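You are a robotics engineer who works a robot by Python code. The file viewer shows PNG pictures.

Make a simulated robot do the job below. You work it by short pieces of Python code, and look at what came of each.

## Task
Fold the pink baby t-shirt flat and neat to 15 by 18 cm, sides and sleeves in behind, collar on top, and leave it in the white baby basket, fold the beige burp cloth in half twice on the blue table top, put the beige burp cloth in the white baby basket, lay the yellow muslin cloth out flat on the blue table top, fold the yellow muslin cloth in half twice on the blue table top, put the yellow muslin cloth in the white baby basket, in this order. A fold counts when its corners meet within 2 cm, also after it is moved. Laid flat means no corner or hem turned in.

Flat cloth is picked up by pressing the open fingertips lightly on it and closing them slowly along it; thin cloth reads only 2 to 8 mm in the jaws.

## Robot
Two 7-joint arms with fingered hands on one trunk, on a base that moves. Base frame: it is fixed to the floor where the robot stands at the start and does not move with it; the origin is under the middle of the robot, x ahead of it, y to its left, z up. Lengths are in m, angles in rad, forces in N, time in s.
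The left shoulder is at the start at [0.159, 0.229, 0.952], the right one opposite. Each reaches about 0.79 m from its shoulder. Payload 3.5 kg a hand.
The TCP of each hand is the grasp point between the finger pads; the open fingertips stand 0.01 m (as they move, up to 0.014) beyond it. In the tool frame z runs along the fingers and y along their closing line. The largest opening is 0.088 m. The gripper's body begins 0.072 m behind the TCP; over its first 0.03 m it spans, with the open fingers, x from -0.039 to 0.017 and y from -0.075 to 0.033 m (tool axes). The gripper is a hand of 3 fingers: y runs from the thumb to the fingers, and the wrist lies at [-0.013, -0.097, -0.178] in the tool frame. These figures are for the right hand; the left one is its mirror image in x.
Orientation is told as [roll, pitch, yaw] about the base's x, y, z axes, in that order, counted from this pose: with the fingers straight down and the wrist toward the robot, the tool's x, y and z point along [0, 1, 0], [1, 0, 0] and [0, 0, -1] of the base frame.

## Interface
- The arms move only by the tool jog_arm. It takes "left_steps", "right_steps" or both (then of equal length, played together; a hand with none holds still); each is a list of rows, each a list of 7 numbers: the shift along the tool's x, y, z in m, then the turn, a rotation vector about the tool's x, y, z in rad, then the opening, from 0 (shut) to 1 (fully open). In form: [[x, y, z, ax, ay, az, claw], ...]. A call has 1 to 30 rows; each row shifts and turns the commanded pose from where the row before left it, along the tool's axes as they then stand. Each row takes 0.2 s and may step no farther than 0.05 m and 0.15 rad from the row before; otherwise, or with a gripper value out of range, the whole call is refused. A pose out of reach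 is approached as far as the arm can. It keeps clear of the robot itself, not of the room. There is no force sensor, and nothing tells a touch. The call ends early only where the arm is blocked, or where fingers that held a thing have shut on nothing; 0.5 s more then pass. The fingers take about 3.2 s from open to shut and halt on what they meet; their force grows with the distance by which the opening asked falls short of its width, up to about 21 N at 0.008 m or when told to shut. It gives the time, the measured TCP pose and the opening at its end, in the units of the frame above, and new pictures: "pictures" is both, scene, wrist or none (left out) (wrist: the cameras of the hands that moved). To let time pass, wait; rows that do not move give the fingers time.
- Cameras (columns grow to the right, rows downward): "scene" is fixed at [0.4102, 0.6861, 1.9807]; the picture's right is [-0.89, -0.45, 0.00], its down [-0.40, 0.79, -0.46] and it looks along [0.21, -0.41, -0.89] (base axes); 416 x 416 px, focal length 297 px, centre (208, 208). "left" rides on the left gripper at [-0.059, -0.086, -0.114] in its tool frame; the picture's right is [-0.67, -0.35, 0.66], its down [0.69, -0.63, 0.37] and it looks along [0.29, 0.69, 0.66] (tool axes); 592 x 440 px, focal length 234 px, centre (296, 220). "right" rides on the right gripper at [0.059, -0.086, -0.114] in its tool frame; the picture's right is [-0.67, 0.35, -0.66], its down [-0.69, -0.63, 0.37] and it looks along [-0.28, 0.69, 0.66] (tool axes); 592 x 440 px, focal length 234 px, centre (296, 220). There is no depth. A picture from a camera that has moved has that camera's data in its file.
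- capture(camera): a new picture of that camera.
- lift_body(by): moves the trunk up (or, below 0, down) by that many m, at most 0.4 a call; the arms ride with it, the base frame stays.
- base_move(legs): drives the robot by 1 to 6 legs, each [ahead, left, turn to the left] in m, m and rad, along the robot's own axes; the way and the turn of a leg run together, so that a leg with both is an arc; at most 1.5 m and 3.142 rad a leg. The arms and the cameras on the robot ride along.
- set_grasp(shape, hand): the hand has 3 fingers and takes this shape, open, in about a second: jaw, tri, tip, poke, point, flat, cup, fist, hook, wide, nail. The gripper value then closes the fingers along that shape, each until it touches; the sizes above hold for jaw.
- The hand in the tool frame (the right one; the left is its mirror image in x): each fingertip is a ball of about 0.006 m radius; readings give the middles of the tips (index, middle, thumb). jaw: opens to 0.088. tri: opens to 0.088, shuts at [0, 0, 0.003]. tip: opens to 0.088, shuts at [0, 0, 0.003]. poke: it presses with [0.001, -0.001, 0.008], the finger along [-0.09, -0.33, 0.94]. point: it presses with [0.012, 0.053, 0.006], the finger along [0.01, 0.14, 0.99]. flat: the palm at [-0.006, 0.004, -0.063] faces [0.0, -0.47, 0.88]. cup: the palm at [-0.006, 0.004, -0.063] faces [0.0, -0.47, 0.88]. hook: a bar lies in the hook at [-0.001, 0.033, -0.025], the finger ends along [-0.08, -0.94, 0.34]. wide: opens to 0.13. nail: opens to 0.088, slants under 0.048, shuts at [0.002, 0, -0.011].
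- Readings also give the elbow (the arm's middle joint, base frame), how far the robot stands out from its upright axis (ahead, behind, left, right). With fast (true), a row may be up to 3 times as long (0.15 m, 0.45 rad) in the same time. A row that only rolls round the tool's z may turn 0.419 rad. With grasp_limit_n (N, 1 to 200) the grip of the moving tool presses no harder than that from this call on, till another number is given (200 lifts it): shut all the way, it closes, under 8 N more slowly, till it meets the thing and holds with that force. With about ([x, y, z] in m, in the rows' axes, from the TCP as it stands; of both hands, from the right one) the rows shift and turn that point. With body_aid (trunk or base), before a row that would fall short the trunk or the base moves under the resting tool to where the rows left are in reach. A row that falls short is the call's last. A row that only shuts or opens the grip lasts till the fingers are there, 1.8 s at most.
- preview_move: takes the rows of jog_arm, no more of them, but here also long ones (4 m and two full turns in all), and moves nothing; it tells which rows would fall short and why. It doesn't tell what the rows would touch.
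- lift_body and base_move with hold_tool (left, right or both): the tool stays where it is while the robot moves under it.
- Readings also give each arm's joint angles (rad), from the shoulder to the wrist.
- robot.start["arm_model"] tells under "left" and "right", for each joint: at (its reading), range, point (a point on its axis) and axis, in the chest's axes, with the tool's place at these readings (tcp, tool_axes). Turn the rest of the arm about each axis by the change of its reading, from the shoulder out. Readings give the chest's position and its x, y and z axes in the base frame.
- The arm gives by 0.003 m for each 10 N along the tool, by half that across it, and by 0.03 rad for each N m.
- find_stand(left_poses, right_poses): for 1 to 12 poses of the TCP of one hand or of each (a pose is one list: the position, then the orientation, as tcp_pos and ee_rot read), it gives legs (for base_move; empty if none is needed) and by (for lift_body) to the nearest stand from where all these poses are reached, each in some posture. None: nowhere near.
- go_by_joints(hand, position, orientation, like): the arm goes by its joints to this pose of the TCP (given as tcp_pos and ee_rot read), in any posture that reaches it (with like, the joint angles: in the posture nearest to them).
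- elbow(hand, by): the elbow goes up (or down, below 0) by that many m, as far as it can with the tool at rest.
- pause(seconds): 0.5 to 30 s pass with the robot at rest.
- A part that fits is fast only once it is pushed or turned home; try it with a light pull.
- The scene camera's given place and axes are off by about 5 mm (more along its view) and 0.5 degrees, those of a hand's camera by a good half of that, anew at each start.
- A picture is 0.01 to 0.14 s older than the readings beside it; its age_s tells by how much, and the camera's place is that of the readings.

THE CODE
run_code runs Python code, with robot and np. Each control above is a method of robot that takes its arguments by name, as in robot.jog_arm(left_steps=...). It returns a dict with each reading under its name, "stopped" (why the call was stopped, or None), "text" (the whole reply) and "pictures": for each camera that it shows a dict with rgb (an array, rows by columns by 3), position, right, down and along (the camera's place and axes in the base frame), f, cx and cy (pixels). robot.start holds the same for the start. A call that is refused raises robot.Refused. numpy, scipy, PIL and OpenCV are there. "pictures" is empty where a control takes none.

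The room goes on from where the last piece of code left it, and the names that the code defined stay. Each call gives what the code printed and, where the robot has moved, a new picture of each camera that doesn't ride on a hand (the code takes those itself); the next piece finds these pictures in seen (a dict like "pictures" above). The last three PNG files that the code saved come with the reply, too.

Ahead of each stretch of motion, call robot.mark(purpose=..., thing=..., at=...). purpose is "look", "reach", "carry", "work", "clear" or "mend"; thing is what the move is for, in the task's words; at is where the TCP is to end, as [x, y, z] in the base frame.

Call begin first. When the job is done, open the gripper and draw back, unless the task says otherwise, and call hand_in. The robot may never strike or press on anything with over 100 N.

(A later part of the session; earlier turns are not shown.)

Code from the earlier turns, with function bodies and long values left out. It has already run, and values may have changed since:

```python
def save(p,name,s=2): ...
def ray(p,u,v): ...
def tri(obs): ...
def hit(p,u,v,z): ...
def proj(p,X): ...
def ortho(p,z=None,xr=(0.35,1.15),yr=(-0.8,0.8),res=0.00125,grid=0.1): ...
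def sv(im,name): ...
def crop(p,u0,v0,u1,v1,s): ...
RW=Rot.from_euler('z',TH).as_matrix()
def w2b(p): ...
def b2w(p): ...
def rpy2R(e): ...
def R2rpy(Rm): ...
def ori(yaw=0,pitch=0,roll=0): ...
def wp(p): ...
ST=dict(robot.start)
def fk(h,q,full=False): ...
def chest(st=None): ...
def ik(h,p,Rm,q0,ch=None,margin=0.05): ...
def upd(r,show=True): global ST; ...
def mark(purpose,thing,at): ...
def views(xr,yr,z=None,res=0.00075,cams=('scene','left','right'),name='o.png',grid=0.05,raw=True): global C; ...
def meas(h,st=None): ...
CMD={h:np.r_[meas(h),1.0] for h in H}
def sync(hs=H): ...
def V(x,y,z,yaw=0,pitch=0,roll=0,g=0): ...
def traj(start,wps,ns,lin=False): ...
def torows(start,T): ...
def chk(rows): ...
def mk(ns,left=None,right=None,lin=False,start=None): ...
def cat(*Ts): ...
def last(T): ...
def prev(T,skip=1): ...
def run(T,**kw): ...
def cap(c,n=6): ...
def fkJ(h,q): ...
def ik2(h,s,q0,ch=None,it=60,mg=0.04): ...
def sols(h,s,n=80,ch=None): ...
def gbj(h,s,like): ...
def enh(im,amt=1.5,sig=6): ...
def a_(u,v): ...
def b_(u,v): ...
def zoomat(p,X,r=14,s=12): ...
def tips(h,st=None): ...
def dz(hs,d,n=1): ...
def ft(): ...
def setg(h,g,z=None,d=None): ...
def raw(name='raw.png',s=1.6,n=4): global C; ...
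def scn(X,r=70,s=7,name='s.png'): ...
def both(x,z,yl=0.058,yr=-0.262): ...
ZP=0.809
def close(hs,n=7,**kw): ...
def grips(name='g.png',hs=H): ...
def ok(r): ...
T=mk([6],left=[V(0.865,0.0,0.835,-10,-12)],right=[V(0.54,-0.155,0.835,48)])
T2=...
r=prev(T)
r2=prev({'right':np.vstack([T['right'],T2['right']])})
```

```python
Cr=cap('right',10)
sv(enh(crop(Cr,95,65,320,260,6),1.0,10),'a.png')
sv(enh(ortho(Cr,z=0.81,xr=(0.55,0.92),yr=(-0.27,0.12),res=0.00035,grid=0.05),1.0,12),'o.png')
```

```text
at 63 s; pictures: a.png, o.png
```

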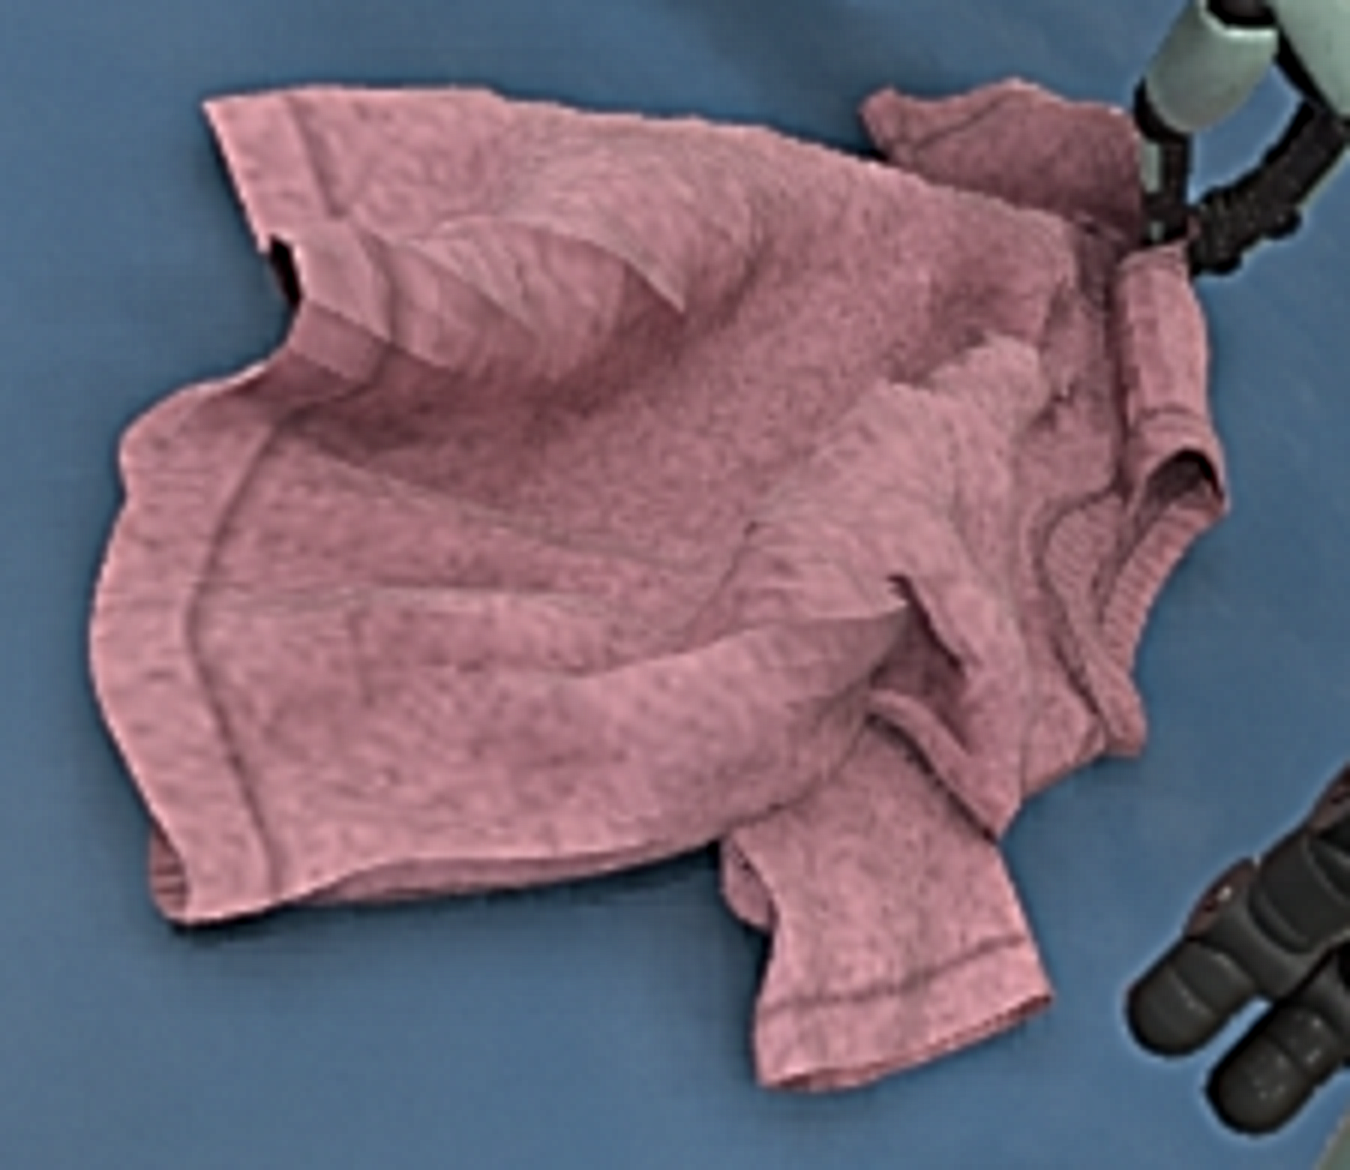

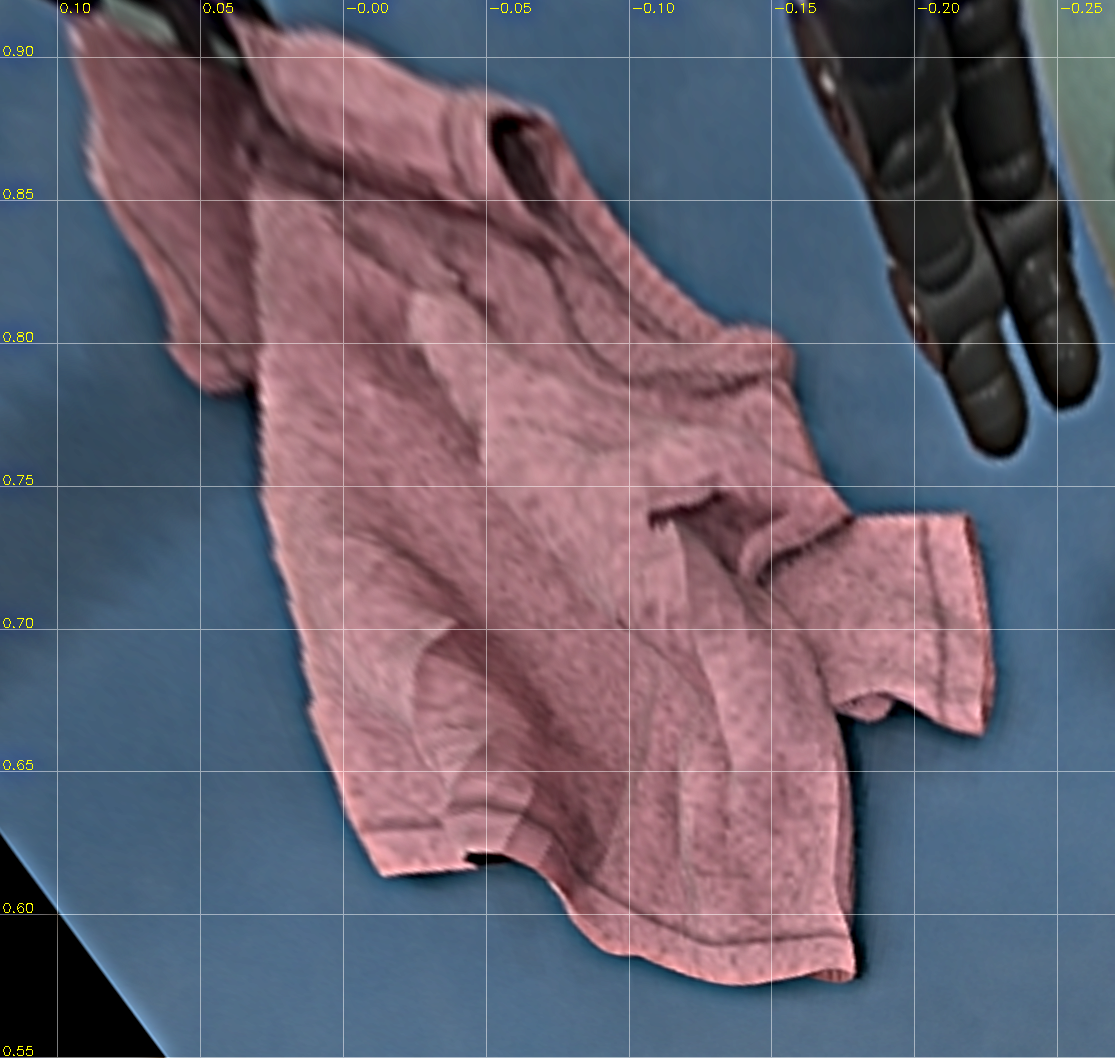

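```python
T=mk([7,3,2],right=[V(0.73,-0.205,0.86,10,0,0,0.33),V(0.736,-0.197,0.82,8,0,0,0.33),V(0.736,-0.197,ZP,8,0,0,0.33)])
r=prev(T)
if ok(r):
    mark('reach','pink baby t-shirt',T['right'][-1,:3])
    run(T);close(['right']);ft();grips('b.png')
```

```text
right n 12 max step (np.float64(0.028), np.float64(0.088))
every row is in reach
right fingertips at the last pose, as now bent (base frame): [[0.777, -0.094, 0.806], [0.781, -0.108, 0.806], [0.732, -0.112, 0.806]]
t=65.8 stopped: None
  left [0.8646 0.0011 0.836 ] [  0.3 -12.  -10. ] w 0.0027 q [1.777, 0.843, -0.916, 1.424, 1.269, -1.442, 1.203]
  right [ 0.736  -0.1962  0.811 ] [0.2 0.2 8.1] w 0.0304 q [2.025, 1.086, -1.335, 1.88, 1.602, -1.517, 1.642]
   err right [-0.   0.8  2.   0.1  0.2  0.2]
t=68.3 stopped: None
  left [0.8651 0.0009 0.8354] [  0.3 -12.  -10. ] w 0.0027 q [1.777, 0.843, -0.916, 1.426, 1.269, -1.443, 1.203]
  right [ 0.7363 -0.1969  0.81  ] [0.2 0.2 8.1] w 0.0059 q [2.025, 1.087, -1.335, 1.881, 1.6, -1.515, 1.644]
   err right [0.3 0.1 1.  0.1 0.2 0.2]
   left [-0.0064  0.0054  0.0028  0.0095  0.0084  0.0034  0.0031  0.0005 -0.001 ] tipz [0.8338 0.8339 0.8365]
   right [ 0.0058  0.007   0.0027 -0.0084  0.0048  0.0006  0.001  -0.0033  0.0005] tipz [0.8073 0.8094 0.8095]
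at 68 s; pictures: scene, b.png
```

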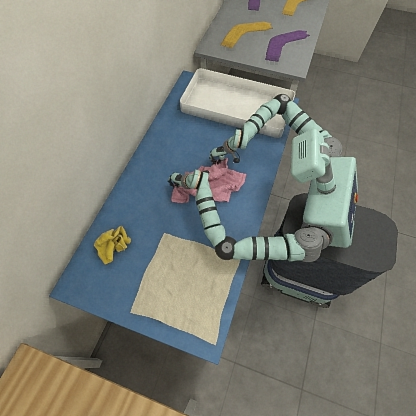

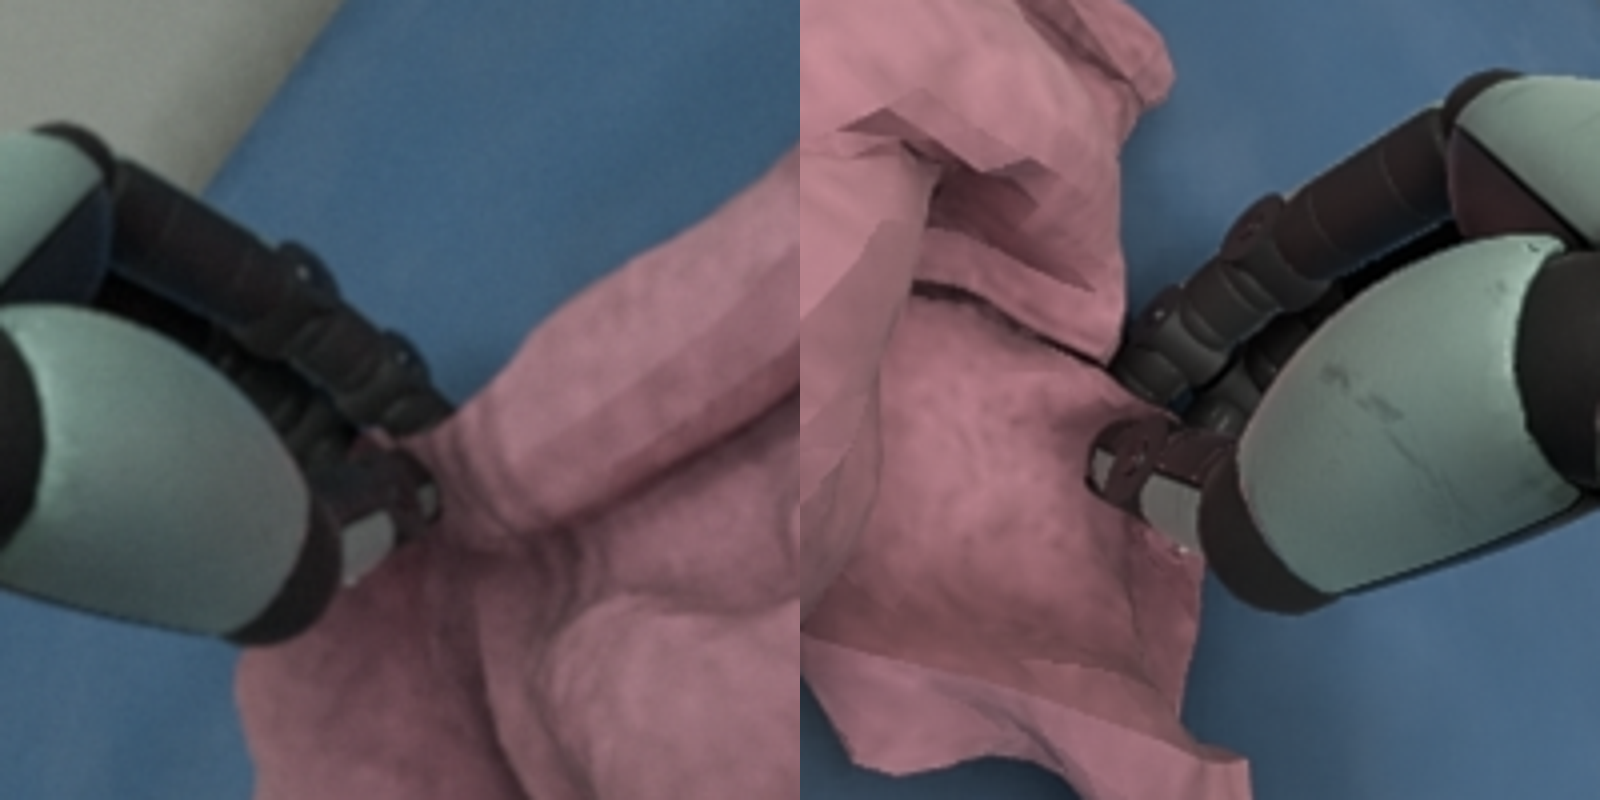

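```python
T=mk([4,10],left=[V(0.85,0.003,0.89,-10,-12),V(0.82,0.02,1.13,-5,-30)],right=[V(0.755,-0.215,0.88,8,-5),V(0.82,-0.245,1.13,5,-30)])
r=prev(T)
if ok(r):
    mark('work','pink baby t-shirt',T['right'][-1,:3])
    run(T);raw();scn([0.8,-0.1,1.0])
```

```text
left n 14 max step (np.float64(0.033), np.float64(0.048))
right n 14 max step (np.float64(0.035), np.float64(0.06))
every row is in reach
left fingertips at the last pose, as now bent (base frame): [[0.817, 0.115, 1.13], [0.819, 0.131, 1.132], [0.81, 0.124, 1.131]]
right fingertips at the last pose, as now bent (base frame): [[0.851, -0.135, 1.131], [0.851, -0.15, 1.132], [0.842, -0.142, 1.129]]
t=71.7 stopped: None
  left [0.8201 0.0204 1.1298] [  0.1 -29.8  -5. ] w 0.0027 q [2.224, 0.92, -0.777, 1.384, 1.433, -1.773, 1.281]
  right [ 0.8211 -0.2443  1.1307] [  0.1 -30.    4.8] w 0.0025 q [2.382, 1.08, -1.103, 1.407, 1.546, -1.541, 1.262]
   err left [ 0.1  0.4 -0.2 -0.   0.2  0.1]
   err right [ 1.1  0.7  0.7 -0.2 -0.   0.1]
at 73 s; pictures: scene, raw.png, s.png
```

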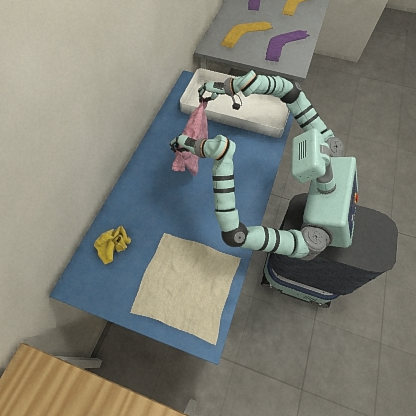

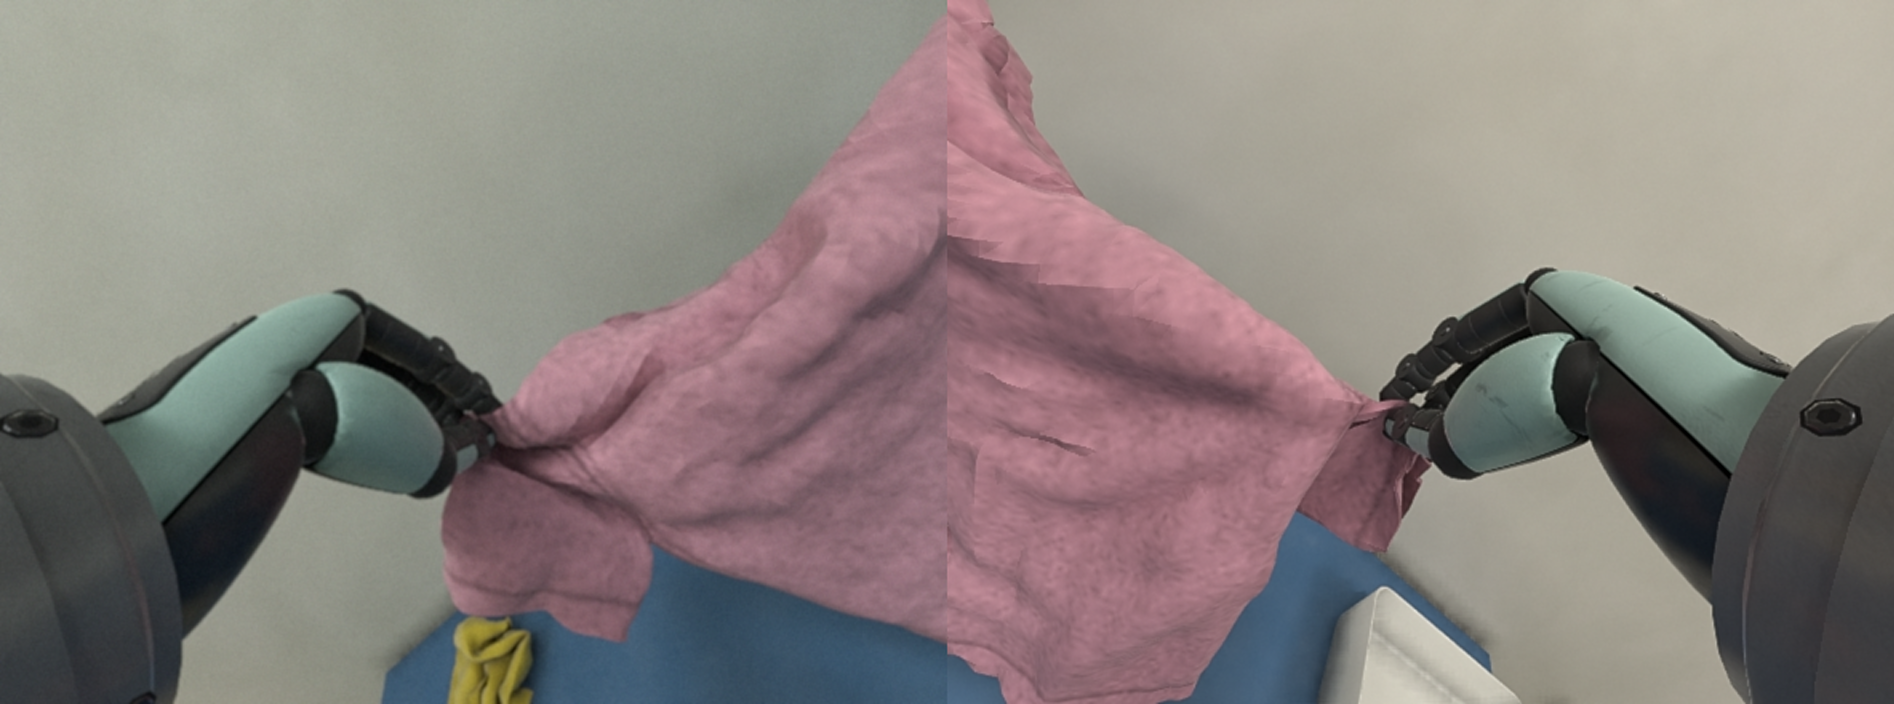

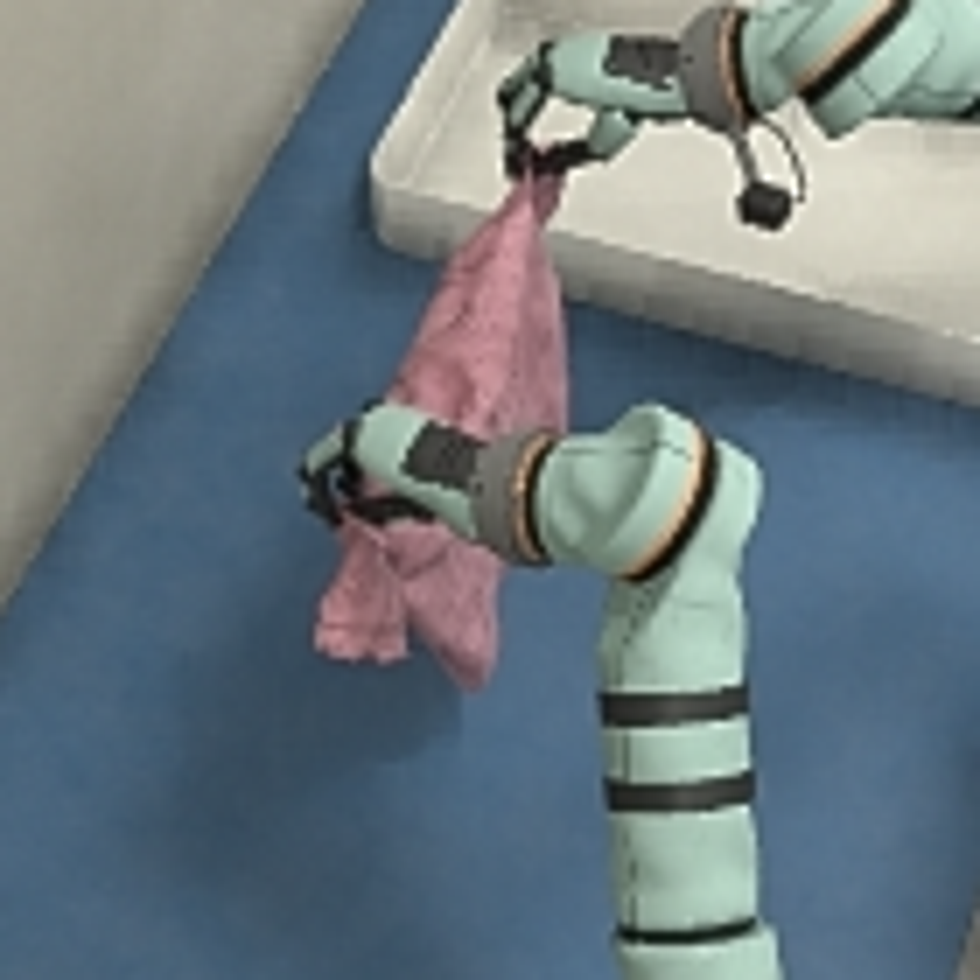

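```python
def pair(x,z,pitch,yaw=5,yl=0.022,yr=-0.248,g=0): return V(x,yl,z,-yaw,pitch,0,g),V(x,yr,z,yaw,pitch,0,g)
seq=[pair(0.89,1.11,-35),pair(0.85,1.055,-35),pair(0.72,0.92,-30,8),pair(0.635,0.85,-25,12),pair(0.605,0.826,-20,15)]
T=mk([4,3,7,5,3],left=[s[0] for s in seq],right=[s[1] for s in seq])
r=prev(T)
if ok(r):
    mark('work','pink baby t-shirt',T['right'][-1,:3])
    run(T);views((0.52,0.97),(-0.35,0.13),z=0.81,res=0.00075)
```

```text
left n 22 max step (np.float64(0.028), np.float64(0.043))
right n 22 max step (np.float64(0.028), np.float64(0.043))
left hand would fall short: row 19, 20, 21 (row 19: joint 4 at its end (1 is at the shoulder); short by 0.006 m and 0.0 rad; another posture of the arm reaches the last pose; with body_aid the robot looks for a place from which the rows are in reach)
right hand would fall short: row 19, 20, 21 (row 19: joint 4 at its end (1 is at the shoulder); short by 0.013 m and 0.017 rad; another posture of the arm reaches the last pose; with body_aid the robot looks for a place from which the rows are in reach)
left fingertips at the last pose, as now bent (base frame): [[0.602, 0.09, 0.825], [0.607, 0.105, 0.826], [0.597, 0.099, 0.827]]
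right fingertips at the last pose, as now bent (base frame): [[0.635, -0.163, 0.825], [0.64, -0.178, 0.826], [0.629, -0.172, 0.825]]
at 73 s; pictures: scene
```

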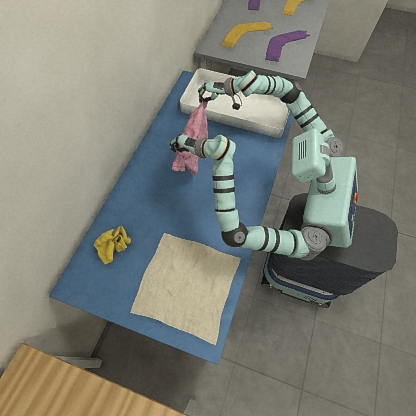

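```python
def pose(s): return [float(x) for x in np.r_[w2b(s[:3]),R2rpy(RW@ori(*s[3:6]))]]
a=pair(0.605,0.826,-20,15);b=pair(0.89,1.11,-35)
r=robot.find_stand(left_poses=[pose(a[0]),pose(b[0]),pose(V(0.87,0,0.81,-60))],right_poses=[pose(a[1]),pose(b[1]),pose(V(0.87,-0.2,0.81,60))]);print(r['text'][:400])
seq=[pair(0.89,1.11,-35),pair(0.85,1.055,-35),pair(0.72,0.92,-28,8),pair(0.65,0.85,-17,15),pair(0.62,0.824,-12,20)]
T=mk([4,3,7,5,3],left=[s[0] for s in seq],right=[s[1] for s in seq])
r=prev(T)
for yaw in (30,45,60,75,90):
    print(yaw,[(x,[round(ik2(h,V(x,y,0.81,sg*yaw),ST[h+'_joint angles'])[1]*1000) for h,sg,y in (('left',-1,0.0),('left',-1,-0.08),('right',1,-0.21),('right',1,-0.13))]) for x in (0.82,0.85,0.88,0.91)])
```

```text
legs: [[0.15, -0.225, 0.0]]
by: 0.1
left n 22 max step (np.float64(0.028), np.float64(0.051))
right n 22 max step (np.float64(0.028), np.float64(0.051))
every row is in reach
left fingertips at the last pose, as now bent (base frame): [[0.616, 0.091, 0.822], [0.623, 0.106, 0.823], [0.613, 0.101, 0.825]]
right fingertips at the last pose, as now bent (base frame): [[0.649, -0.161, 0.823], [0.655, -0.176, 0.823], [0.644, -0.17, 0.824]]
30 [(0.82, [0, 0, 0, 0]), (0.85, [0, 0, 0, 0]), (0.88, [0, 0, 0, 0]), (0.91, [0, 0, 0, 0])]
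45 [(0.82, [0, 0, 0, 0]), (0.85, [0, 0, 0, 0]), (0.88, [0, 0, 0, 0]), (0.91, [0, 15, 0, 14])]
60 [(0.82, [0, 0, 0, 0]), (0.85, [0, 0, 0, 0]), (0.88, [0, 2, 0, 0]), (0.91, [22, 32, 22, 33])]
75 [(0.82, [0, 0, 0, 0]), (0.85, [0, 0, 0, 0]), (0.88, [16, 24, 17, 27]), (0.91, [43, 52, 48, 51])]
90 [(0.82, [0, 0, 0, 0]), (0.85, [12, 21, 12, 21]), (0.88, [39, 47, 41, 51]), (0.91, [65, 74, 71, 80])]
at 73 s; pictures: scene
```

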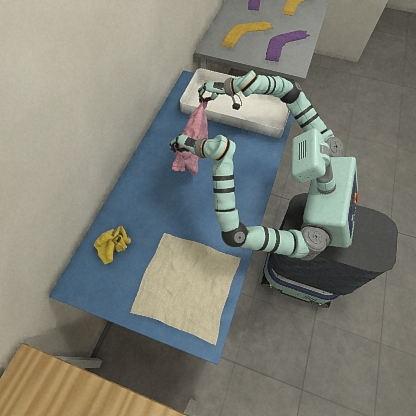

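```python
mark('work','pink baby t-shirt',T['right'][-1,:3])
run(T);views((0.52,0.97),(-0.35,0.13),z=0.81,res=0.00075)
```

```text
t=77.8 stopped: None
  left [0.6194 0.0231 0.8242] [  0.  -12.3 -19.8] w 0.0027 q [1.599, 1.33, -0.857, 2.487, 1.428, -1.637, 1.731]
  right [ 0.6199 -0.2475  0.8246] [  0.2 -11.9  19.8] w 0.0025 q [1.895, 1.534, -1.234, 2.506, 1.344, -1.326, 1.674]
   err left [-0.6  1.1  0.2  0.2 -0.3  0. ]
   err right [-0.1  0.5  0.6 -0.2  0.1  0.2]
at 78 s; pictures: scene, o.png, raw.png
```

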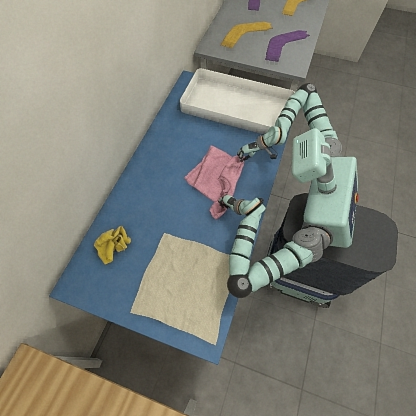

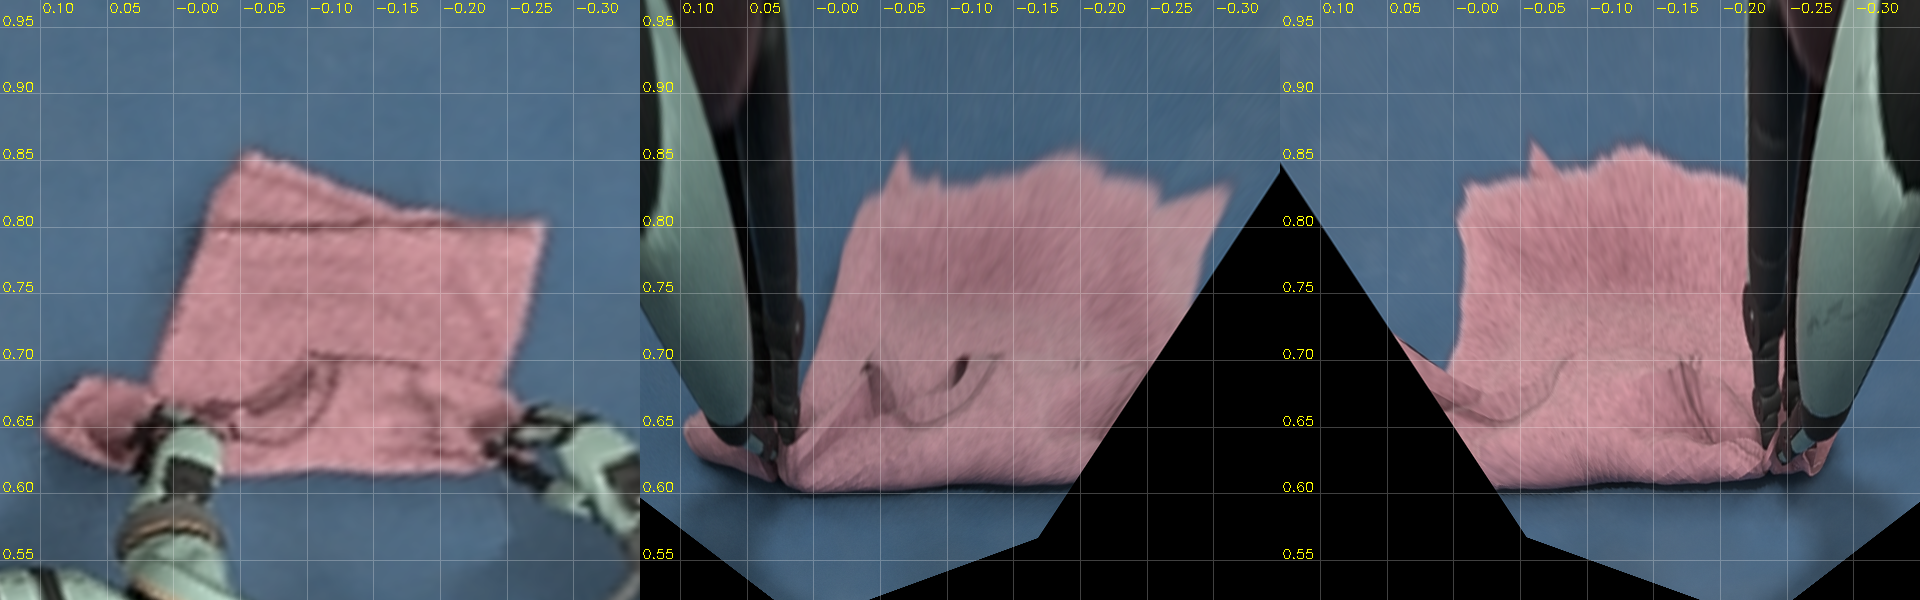

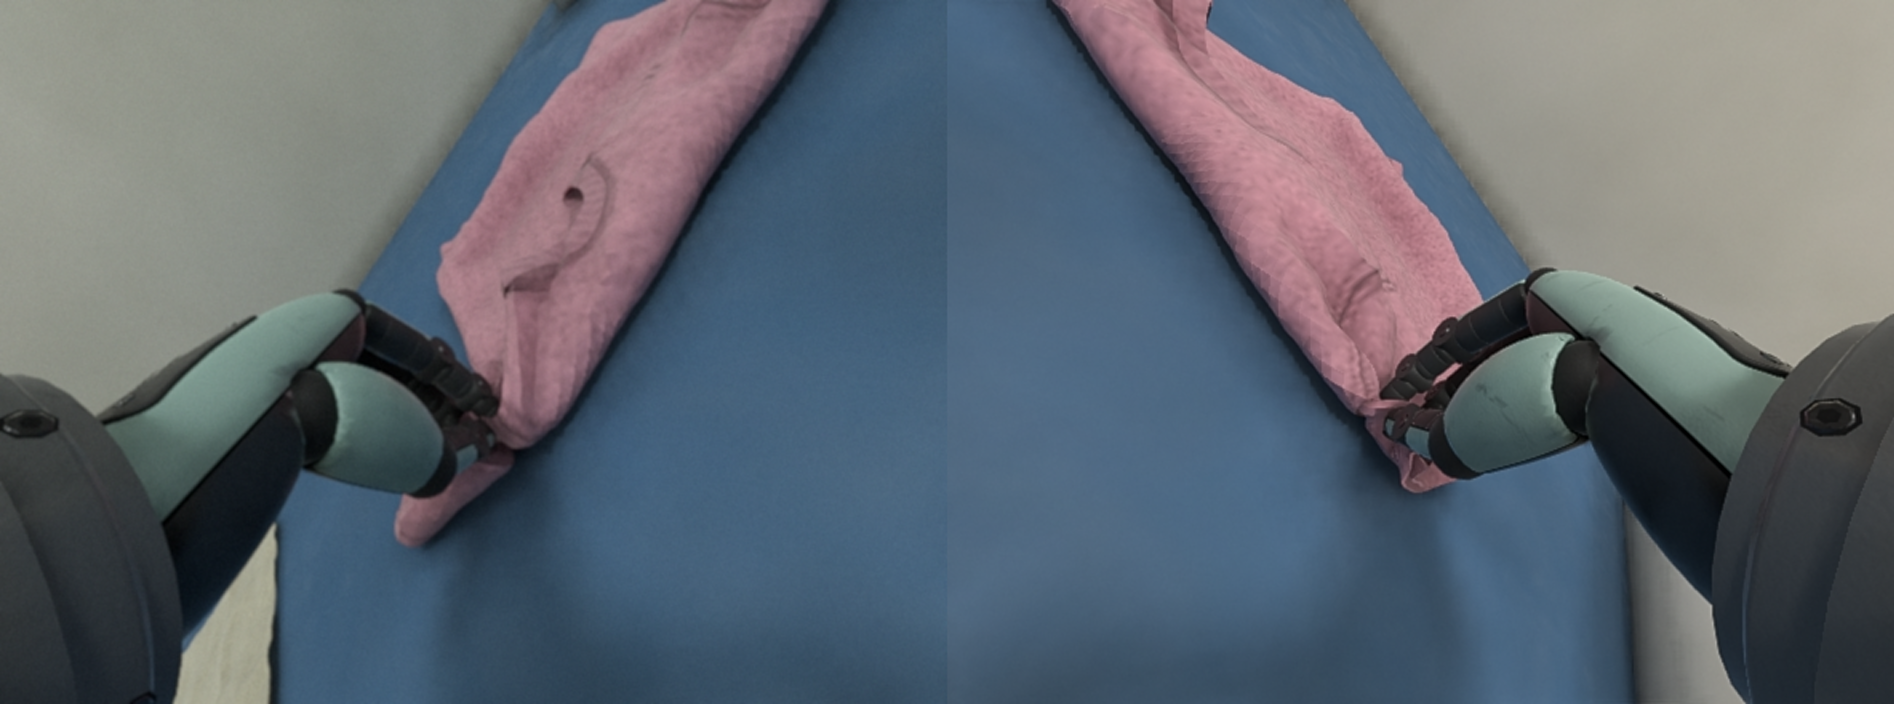

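```python
r=robot.capture(camera='scene');upd(r) if 'left_tcp_pos' in r else None
print(CMD)
Cs=cap('scene',24);Cl=cap('left',12);Cr=cap('right',8)
sv(enh(ortho(Cs,z=0.81,xr=(0.55,0.92),yr=(-0.33,0.13),res=0.0004,grid=0.05),1.0,14),'o.png')
sv(np.hstack([enh(crop(Cl,230,0,540,350,3),1.5,10),enh(crop(Cr,50,0,360,350,3),1.0,10)]),'a.png')
```

```text
{'left': array([  0.62 ,   0.022,   0.824, -20.   , -12.   ,   0.   ,   0.   ]), 'right': array([  0.62 ,  -0.248,   0.824,  20.   , -12.   ,   0.   ,   0.   ])}
at 78 s; pictures: o.png, a.png
```

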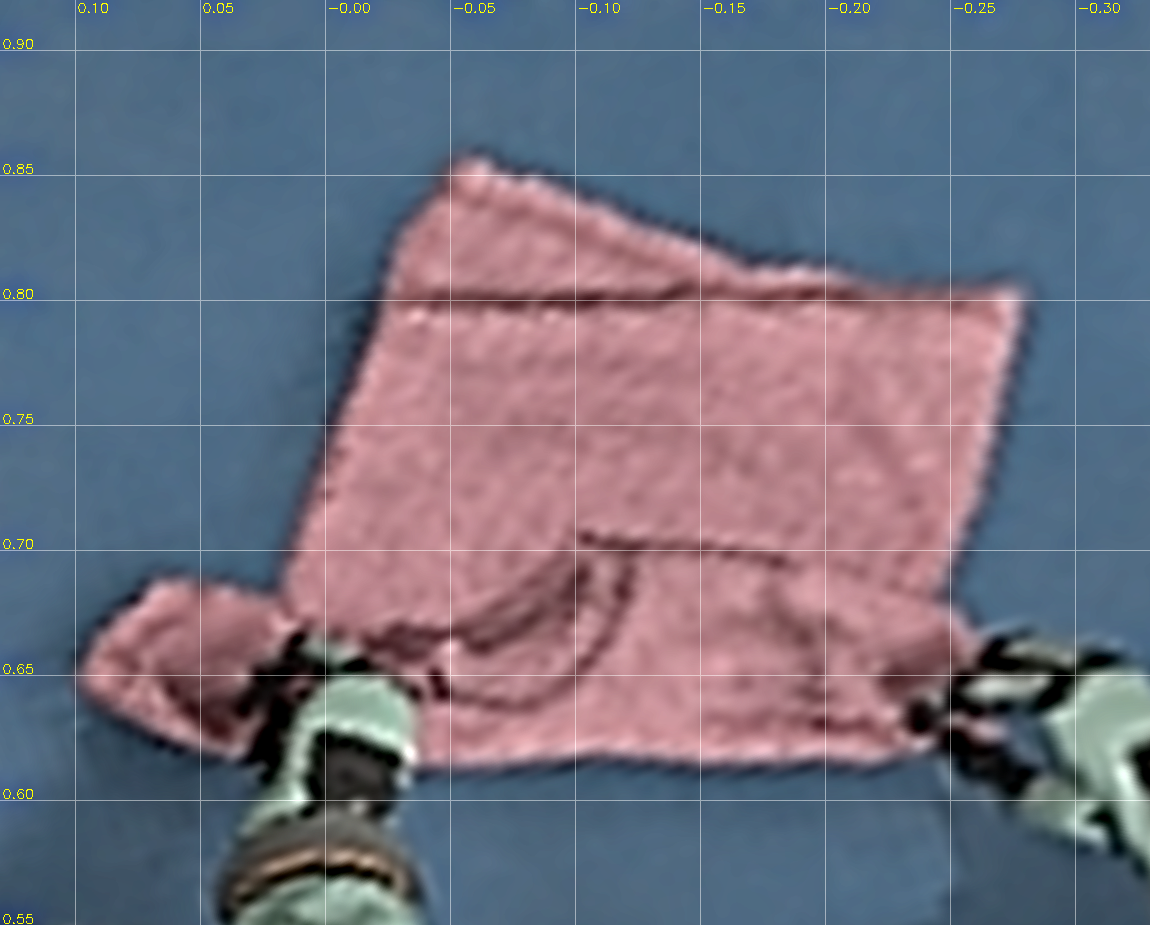

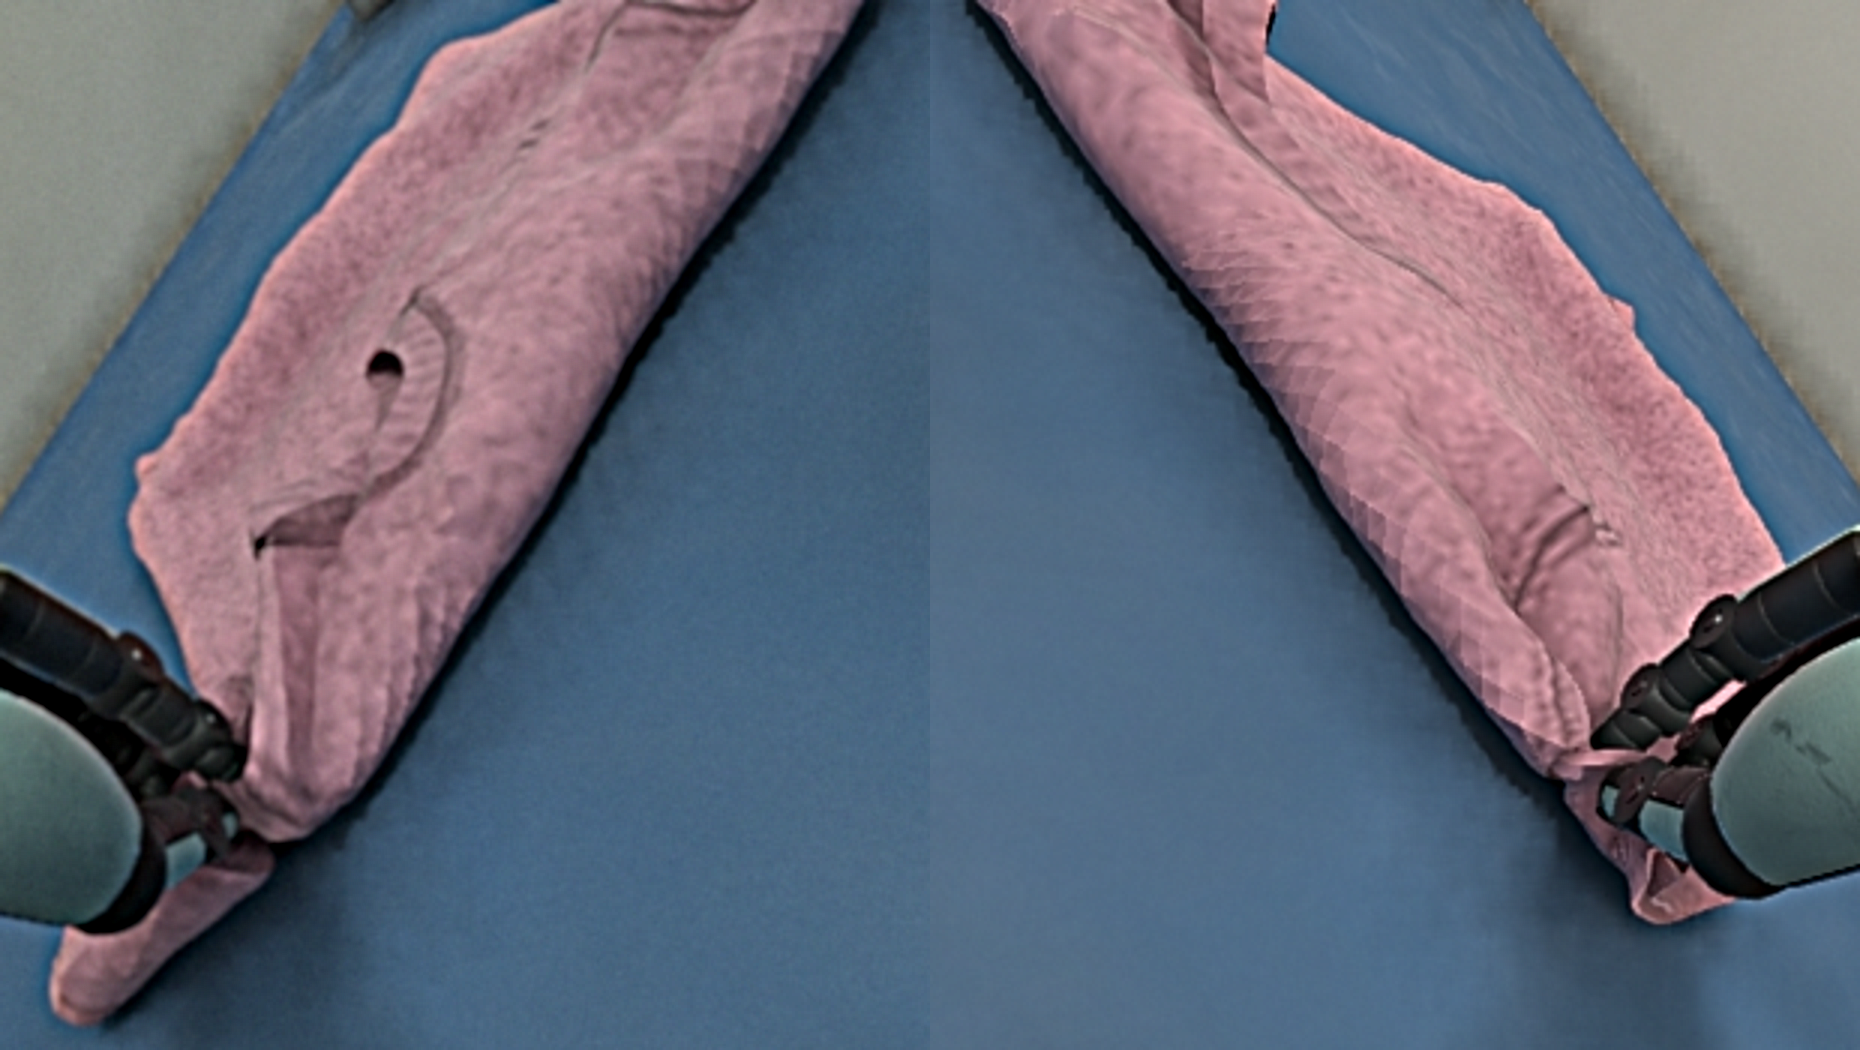

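```python
T=mk([4,2,7],left=[V(0.62,0.022,0.826,-20,-10,0,0.28),V(0.618,0.027,0.86,-20,-5,0,0.35),V(0.80,0.0,0.93,-35,0,0,0.4)],
 right=[V(0.62,-0.248,0.826,20,-10,0,0.28),V(0.618,-0.253,0.86,20,-5,0,0.35),V(0.785,-0.29,0.93,35,0,0,0.4)])
r=prev(T)
if ok(r):
    mark('reach','pink baby t-shirt',T['right'][-1,:3])
    run(T);views((0.55,0.92),(-0.35,0.13),z=0.81,res=0.00075)
```

```text
left n 13 max step (np.float64(0.041), np.float64(0.057))
right n 13 max step (np.float64(0.038), np.float64(0.057))
every row is in reach
left fingertips at the last pose, as now bent (base frame): [[0.795, 0.091, 0.927], [0.805, 0.104, 0.927], [0.796, 0.101, 0.931]]
right fingertips at the last pose, as now bent (base frame): [[0.815, -0.183, 0.927], [0.825, -0.195, 0.929], [0.813, -0.192, 0.93]]
t=81.0 stopped: None
  left [0.7998 0.0004 0.9302] [ -0.    0.1 -35.1] w 0.033 q [1.955, 0.906, -0.815, 1.349, 1.909, -1.731, 0.78]
  right [ 0.786  -0.2897  0.93  ] [ 0.2  0.1 35.1] w 0.0323 q [2.077, 1.236, -1.152, 1.452, 2.129, -1.466, 0.552]
   err left [-0.2  0.4  0.2 -0.1  0.1 -0. ]
   err right [1.  0.3 0.  0.1 0.1 0.2]
at 81 s; pictures: scene, o.png, raw.png
```

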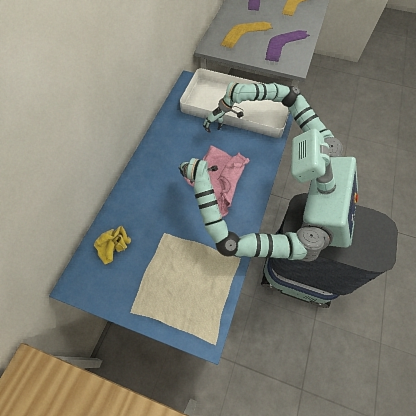

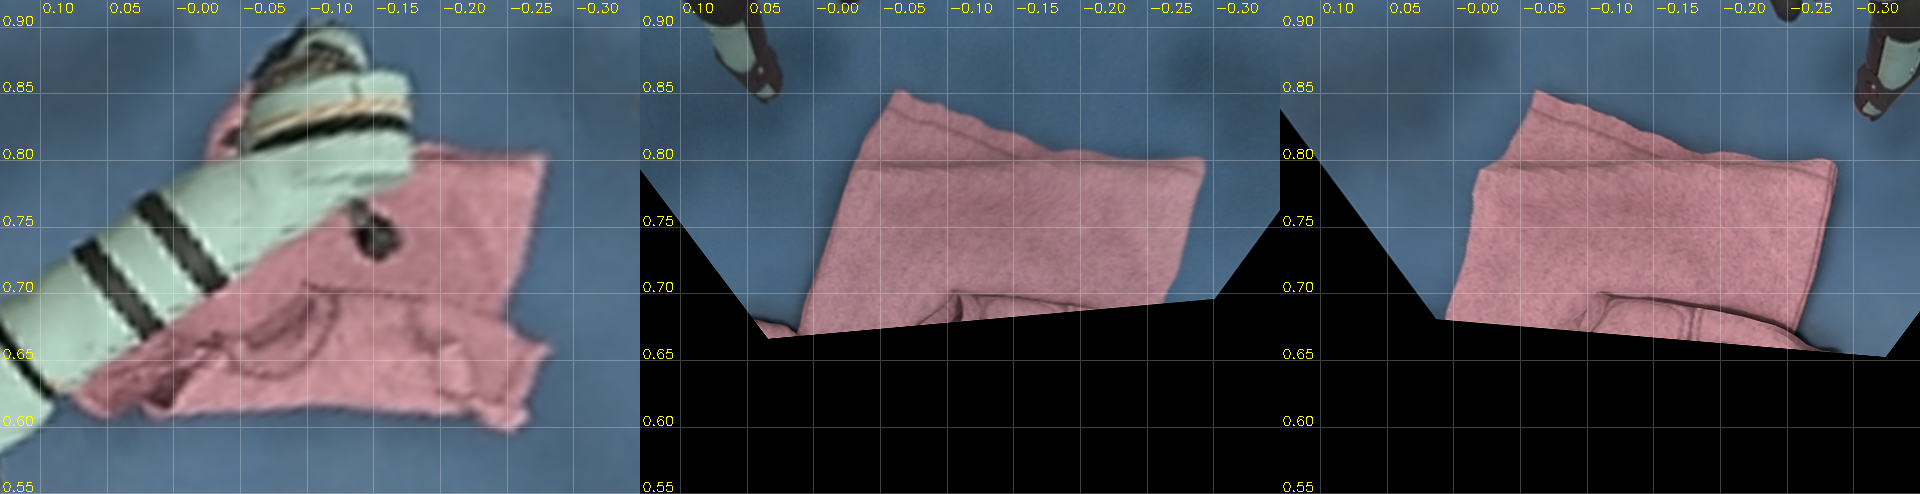

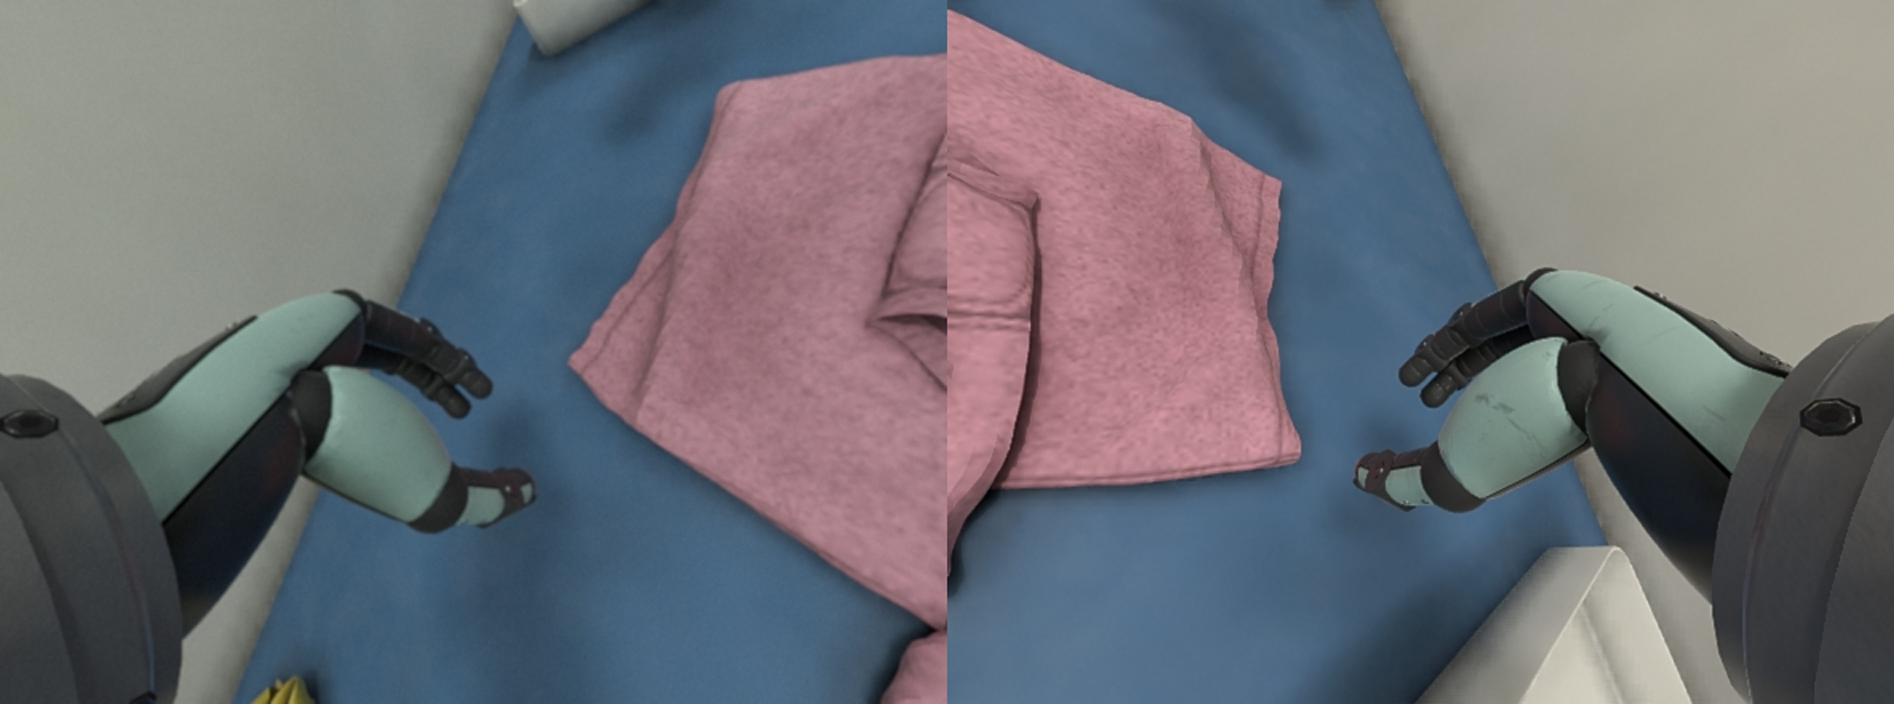

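```python
def dirv(yaw): return np.array([np.cos(np.radians(yaw)),np.sin(np.radians(yaw))])
def pin(edge,yaw,on='fingers',d=0.02,g=0.33,z=None,pitch=0,keep=1.0):
    """open pose, shut pose; the digit on the cloth stays still"""
    z=ZP if z is None else z
    n=dirv(yaw)*(1 if on=='fingers' else -1);hg=0.006+0.044*g
    a=np.array(edge)+n*(d-hg);b=a+n*(hg-0.006)*keep
    return V(*a,z,yaw,pitch,0,g),V(*b,z,yaw,pitch,0,0)
def up(s,dz_,g=None,dx=0,dy=0):
    s=s.copy();s[2]+=dz_;s[0]+=dx;s[1]+=dy
    if g is not None:s[6]=g
    return s
def grasp(P,n1=6,thing='pink baby t-shirt',purpose='reach',via=None,nv=None,h1=0.045,check=True):
    hs=list(P)
    if via: T=mk(list(nv)+[n1,3,2],**{h:list(via[h])+[up(P[h][0],h1),up(P[h][0],0.011),P[h][0]] for h in hs})
    else: T=mk([n1,3,2],**{h:[up(P[h][0],h1),up(P[h][0],0.011),P[h][0]] for h in hs})
    n=int(np.ceil(max(P[h][0][6] for h in hs)/0.048))
    T2=mk([n,1],**{h:[P[h][1],P[h][1]] for h in hs},lin=True,start=last(T))
    r=prev(cat(T,T2))
    if not ok(r): return False
    mark(purpose,thing,P[hs[-1]][1][:3]);r=run(T)
    if r['stopped']: return False
    a=[crop(cap(h,3),200,150,400,350,3) for h in hs]
    run(T2)
    b=[crop(cap(h,3),200,150,400,350,3) for h in hs]
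    sv(np.vstack([np.hstack(a),np.hstack(b)]),'g.png');ft();return True
grasp({'left':pin((0.824,-0.050),-75),'right':pin((0.771,-0.282),55)},n1=6)
```

```text
left n 19 max step (np.float64(0.021), np.float64(0.168))
right n 19 max step (np.float64(0.017), np.float64(0.084))
every row is in reach
left fingertips at the last pose, as now bent (base frame): [[0.833, 0.016, 0.805], [0.846, 0.021, 0.806], [0.82, 0.061, 0.806]]
right fingertips at the last pose, as now bent (base frame): [[0.813, -0.15, 0.805], [0.826, -0.157, 0.805], [0.796, -0.194, 0.806]]
Traceback (most recent call last):
  File "code36", line 27, in <module>
    grasp({'left':pin((0.824,-0.050),-75),'right':pin((0.771,-0.282),55)},n1=6)
    ~~~~~^^^^^^^^^^^^^^^^^^^^^^^^^^^^^^^^^^^^^^^^^^^^^^^^^^^^^^^^^^^^^^^^^^^^^^
  File "code36", line 21, in grasp
    mark(purpose,thing,P[hs[-1]][1][:3]);r=run(T)
                                           ~~~^^^
  File "code7", line 40, in run
    assert c[0]<=0.0495*f and c[1]<=0.1495*f,(h,c)
           ^^^^^^^^^^^^^^^^^^^^^^^^^^^^^^^^^
AssertionError: ('left', (np.float64(0.021), np.float64(0.168)))
at 81 s; pictures: scene
```

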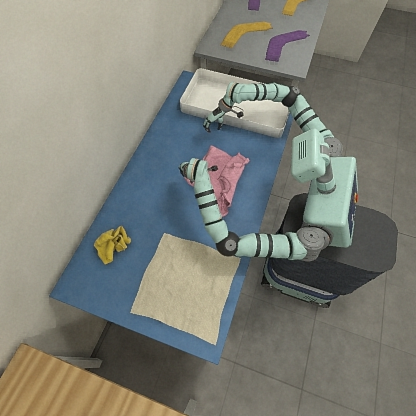

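```python
grasp({'left':pin((0.824,-0.050),-75),'right':pin((0.771,-0.282),55)},n1=7)
```

```text
left n 20 max step (np.float64(0.018), np.float64(0.149))
right n 20 max step (np.float64(0.015), np.float64(0.074))
every row is in reach
left fingertips at the last pose, as now bent (base frame): [[0.833, 0.016, 0.805], [0.846, 0.021, 0.806], [0.82, 0.061, 0.806]]
right fingertips at the last pose, as now bent (base frame): [[0.813, -0.15, 0.805], [0.826, -0.157, 0.805], [0.796, -0.194, 0.806]]
t=83.6 stopped: None
  left [ 0.8241 -0.0498  0.8113] [  0.   -0.3 -74.8] w 0.0283 q [1.796, 0.593, -0.667, 0.915, 2.026, -1.7, -0.178]
  right [ 0.7706 -0.2823  0.812 ] [ 0.1 -0.1 54.8] w 0.0283 q [1.751, 1.223, -1.047, 1.536, 2.128, -1.269, 0.089]
   err left [ 0.3 -0.3  2.3  0.2 -0.3  0. ]
   err right [-0.1  0.1  3.  -0.2 -0.1  0.1]
t=85.7 stopped: None
  left [ 0.8284 -0.064   0.8103] [  0.   -0.2 -74.8] w 0.0044 q [1.824, 0.55, -0.672, 0.852, 2.007, -1.686, -0.197]
  right [ 0.7789 -0.2701  0.8104] [ 0.2  0.  54.8] w 0.0067 q [1.784, 1.182, -1.082, 1.494, 2.122, -1.26, 0.089]
   err left [ 0.8 -0.4  1.3  0.2 -0.2  0. ]
   err right [-0.1  0.4  1.4 -0.2  0.   0.2]
   left [-0.0008  0.007   0.0028  0.0093  0.003  -0.0007  0.0023 -0.0048  0.0013] tipz [0.8075 0.811  0.809 ]
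   right [ 0.0007  0.0065  0.0016 -0.0089  0.0064  0.0011 -0.0008 -0.0022 -0.0006] tipz [0.8088 0.8093 0.811 ]
at 86 s; pictures: scene, g.png
```

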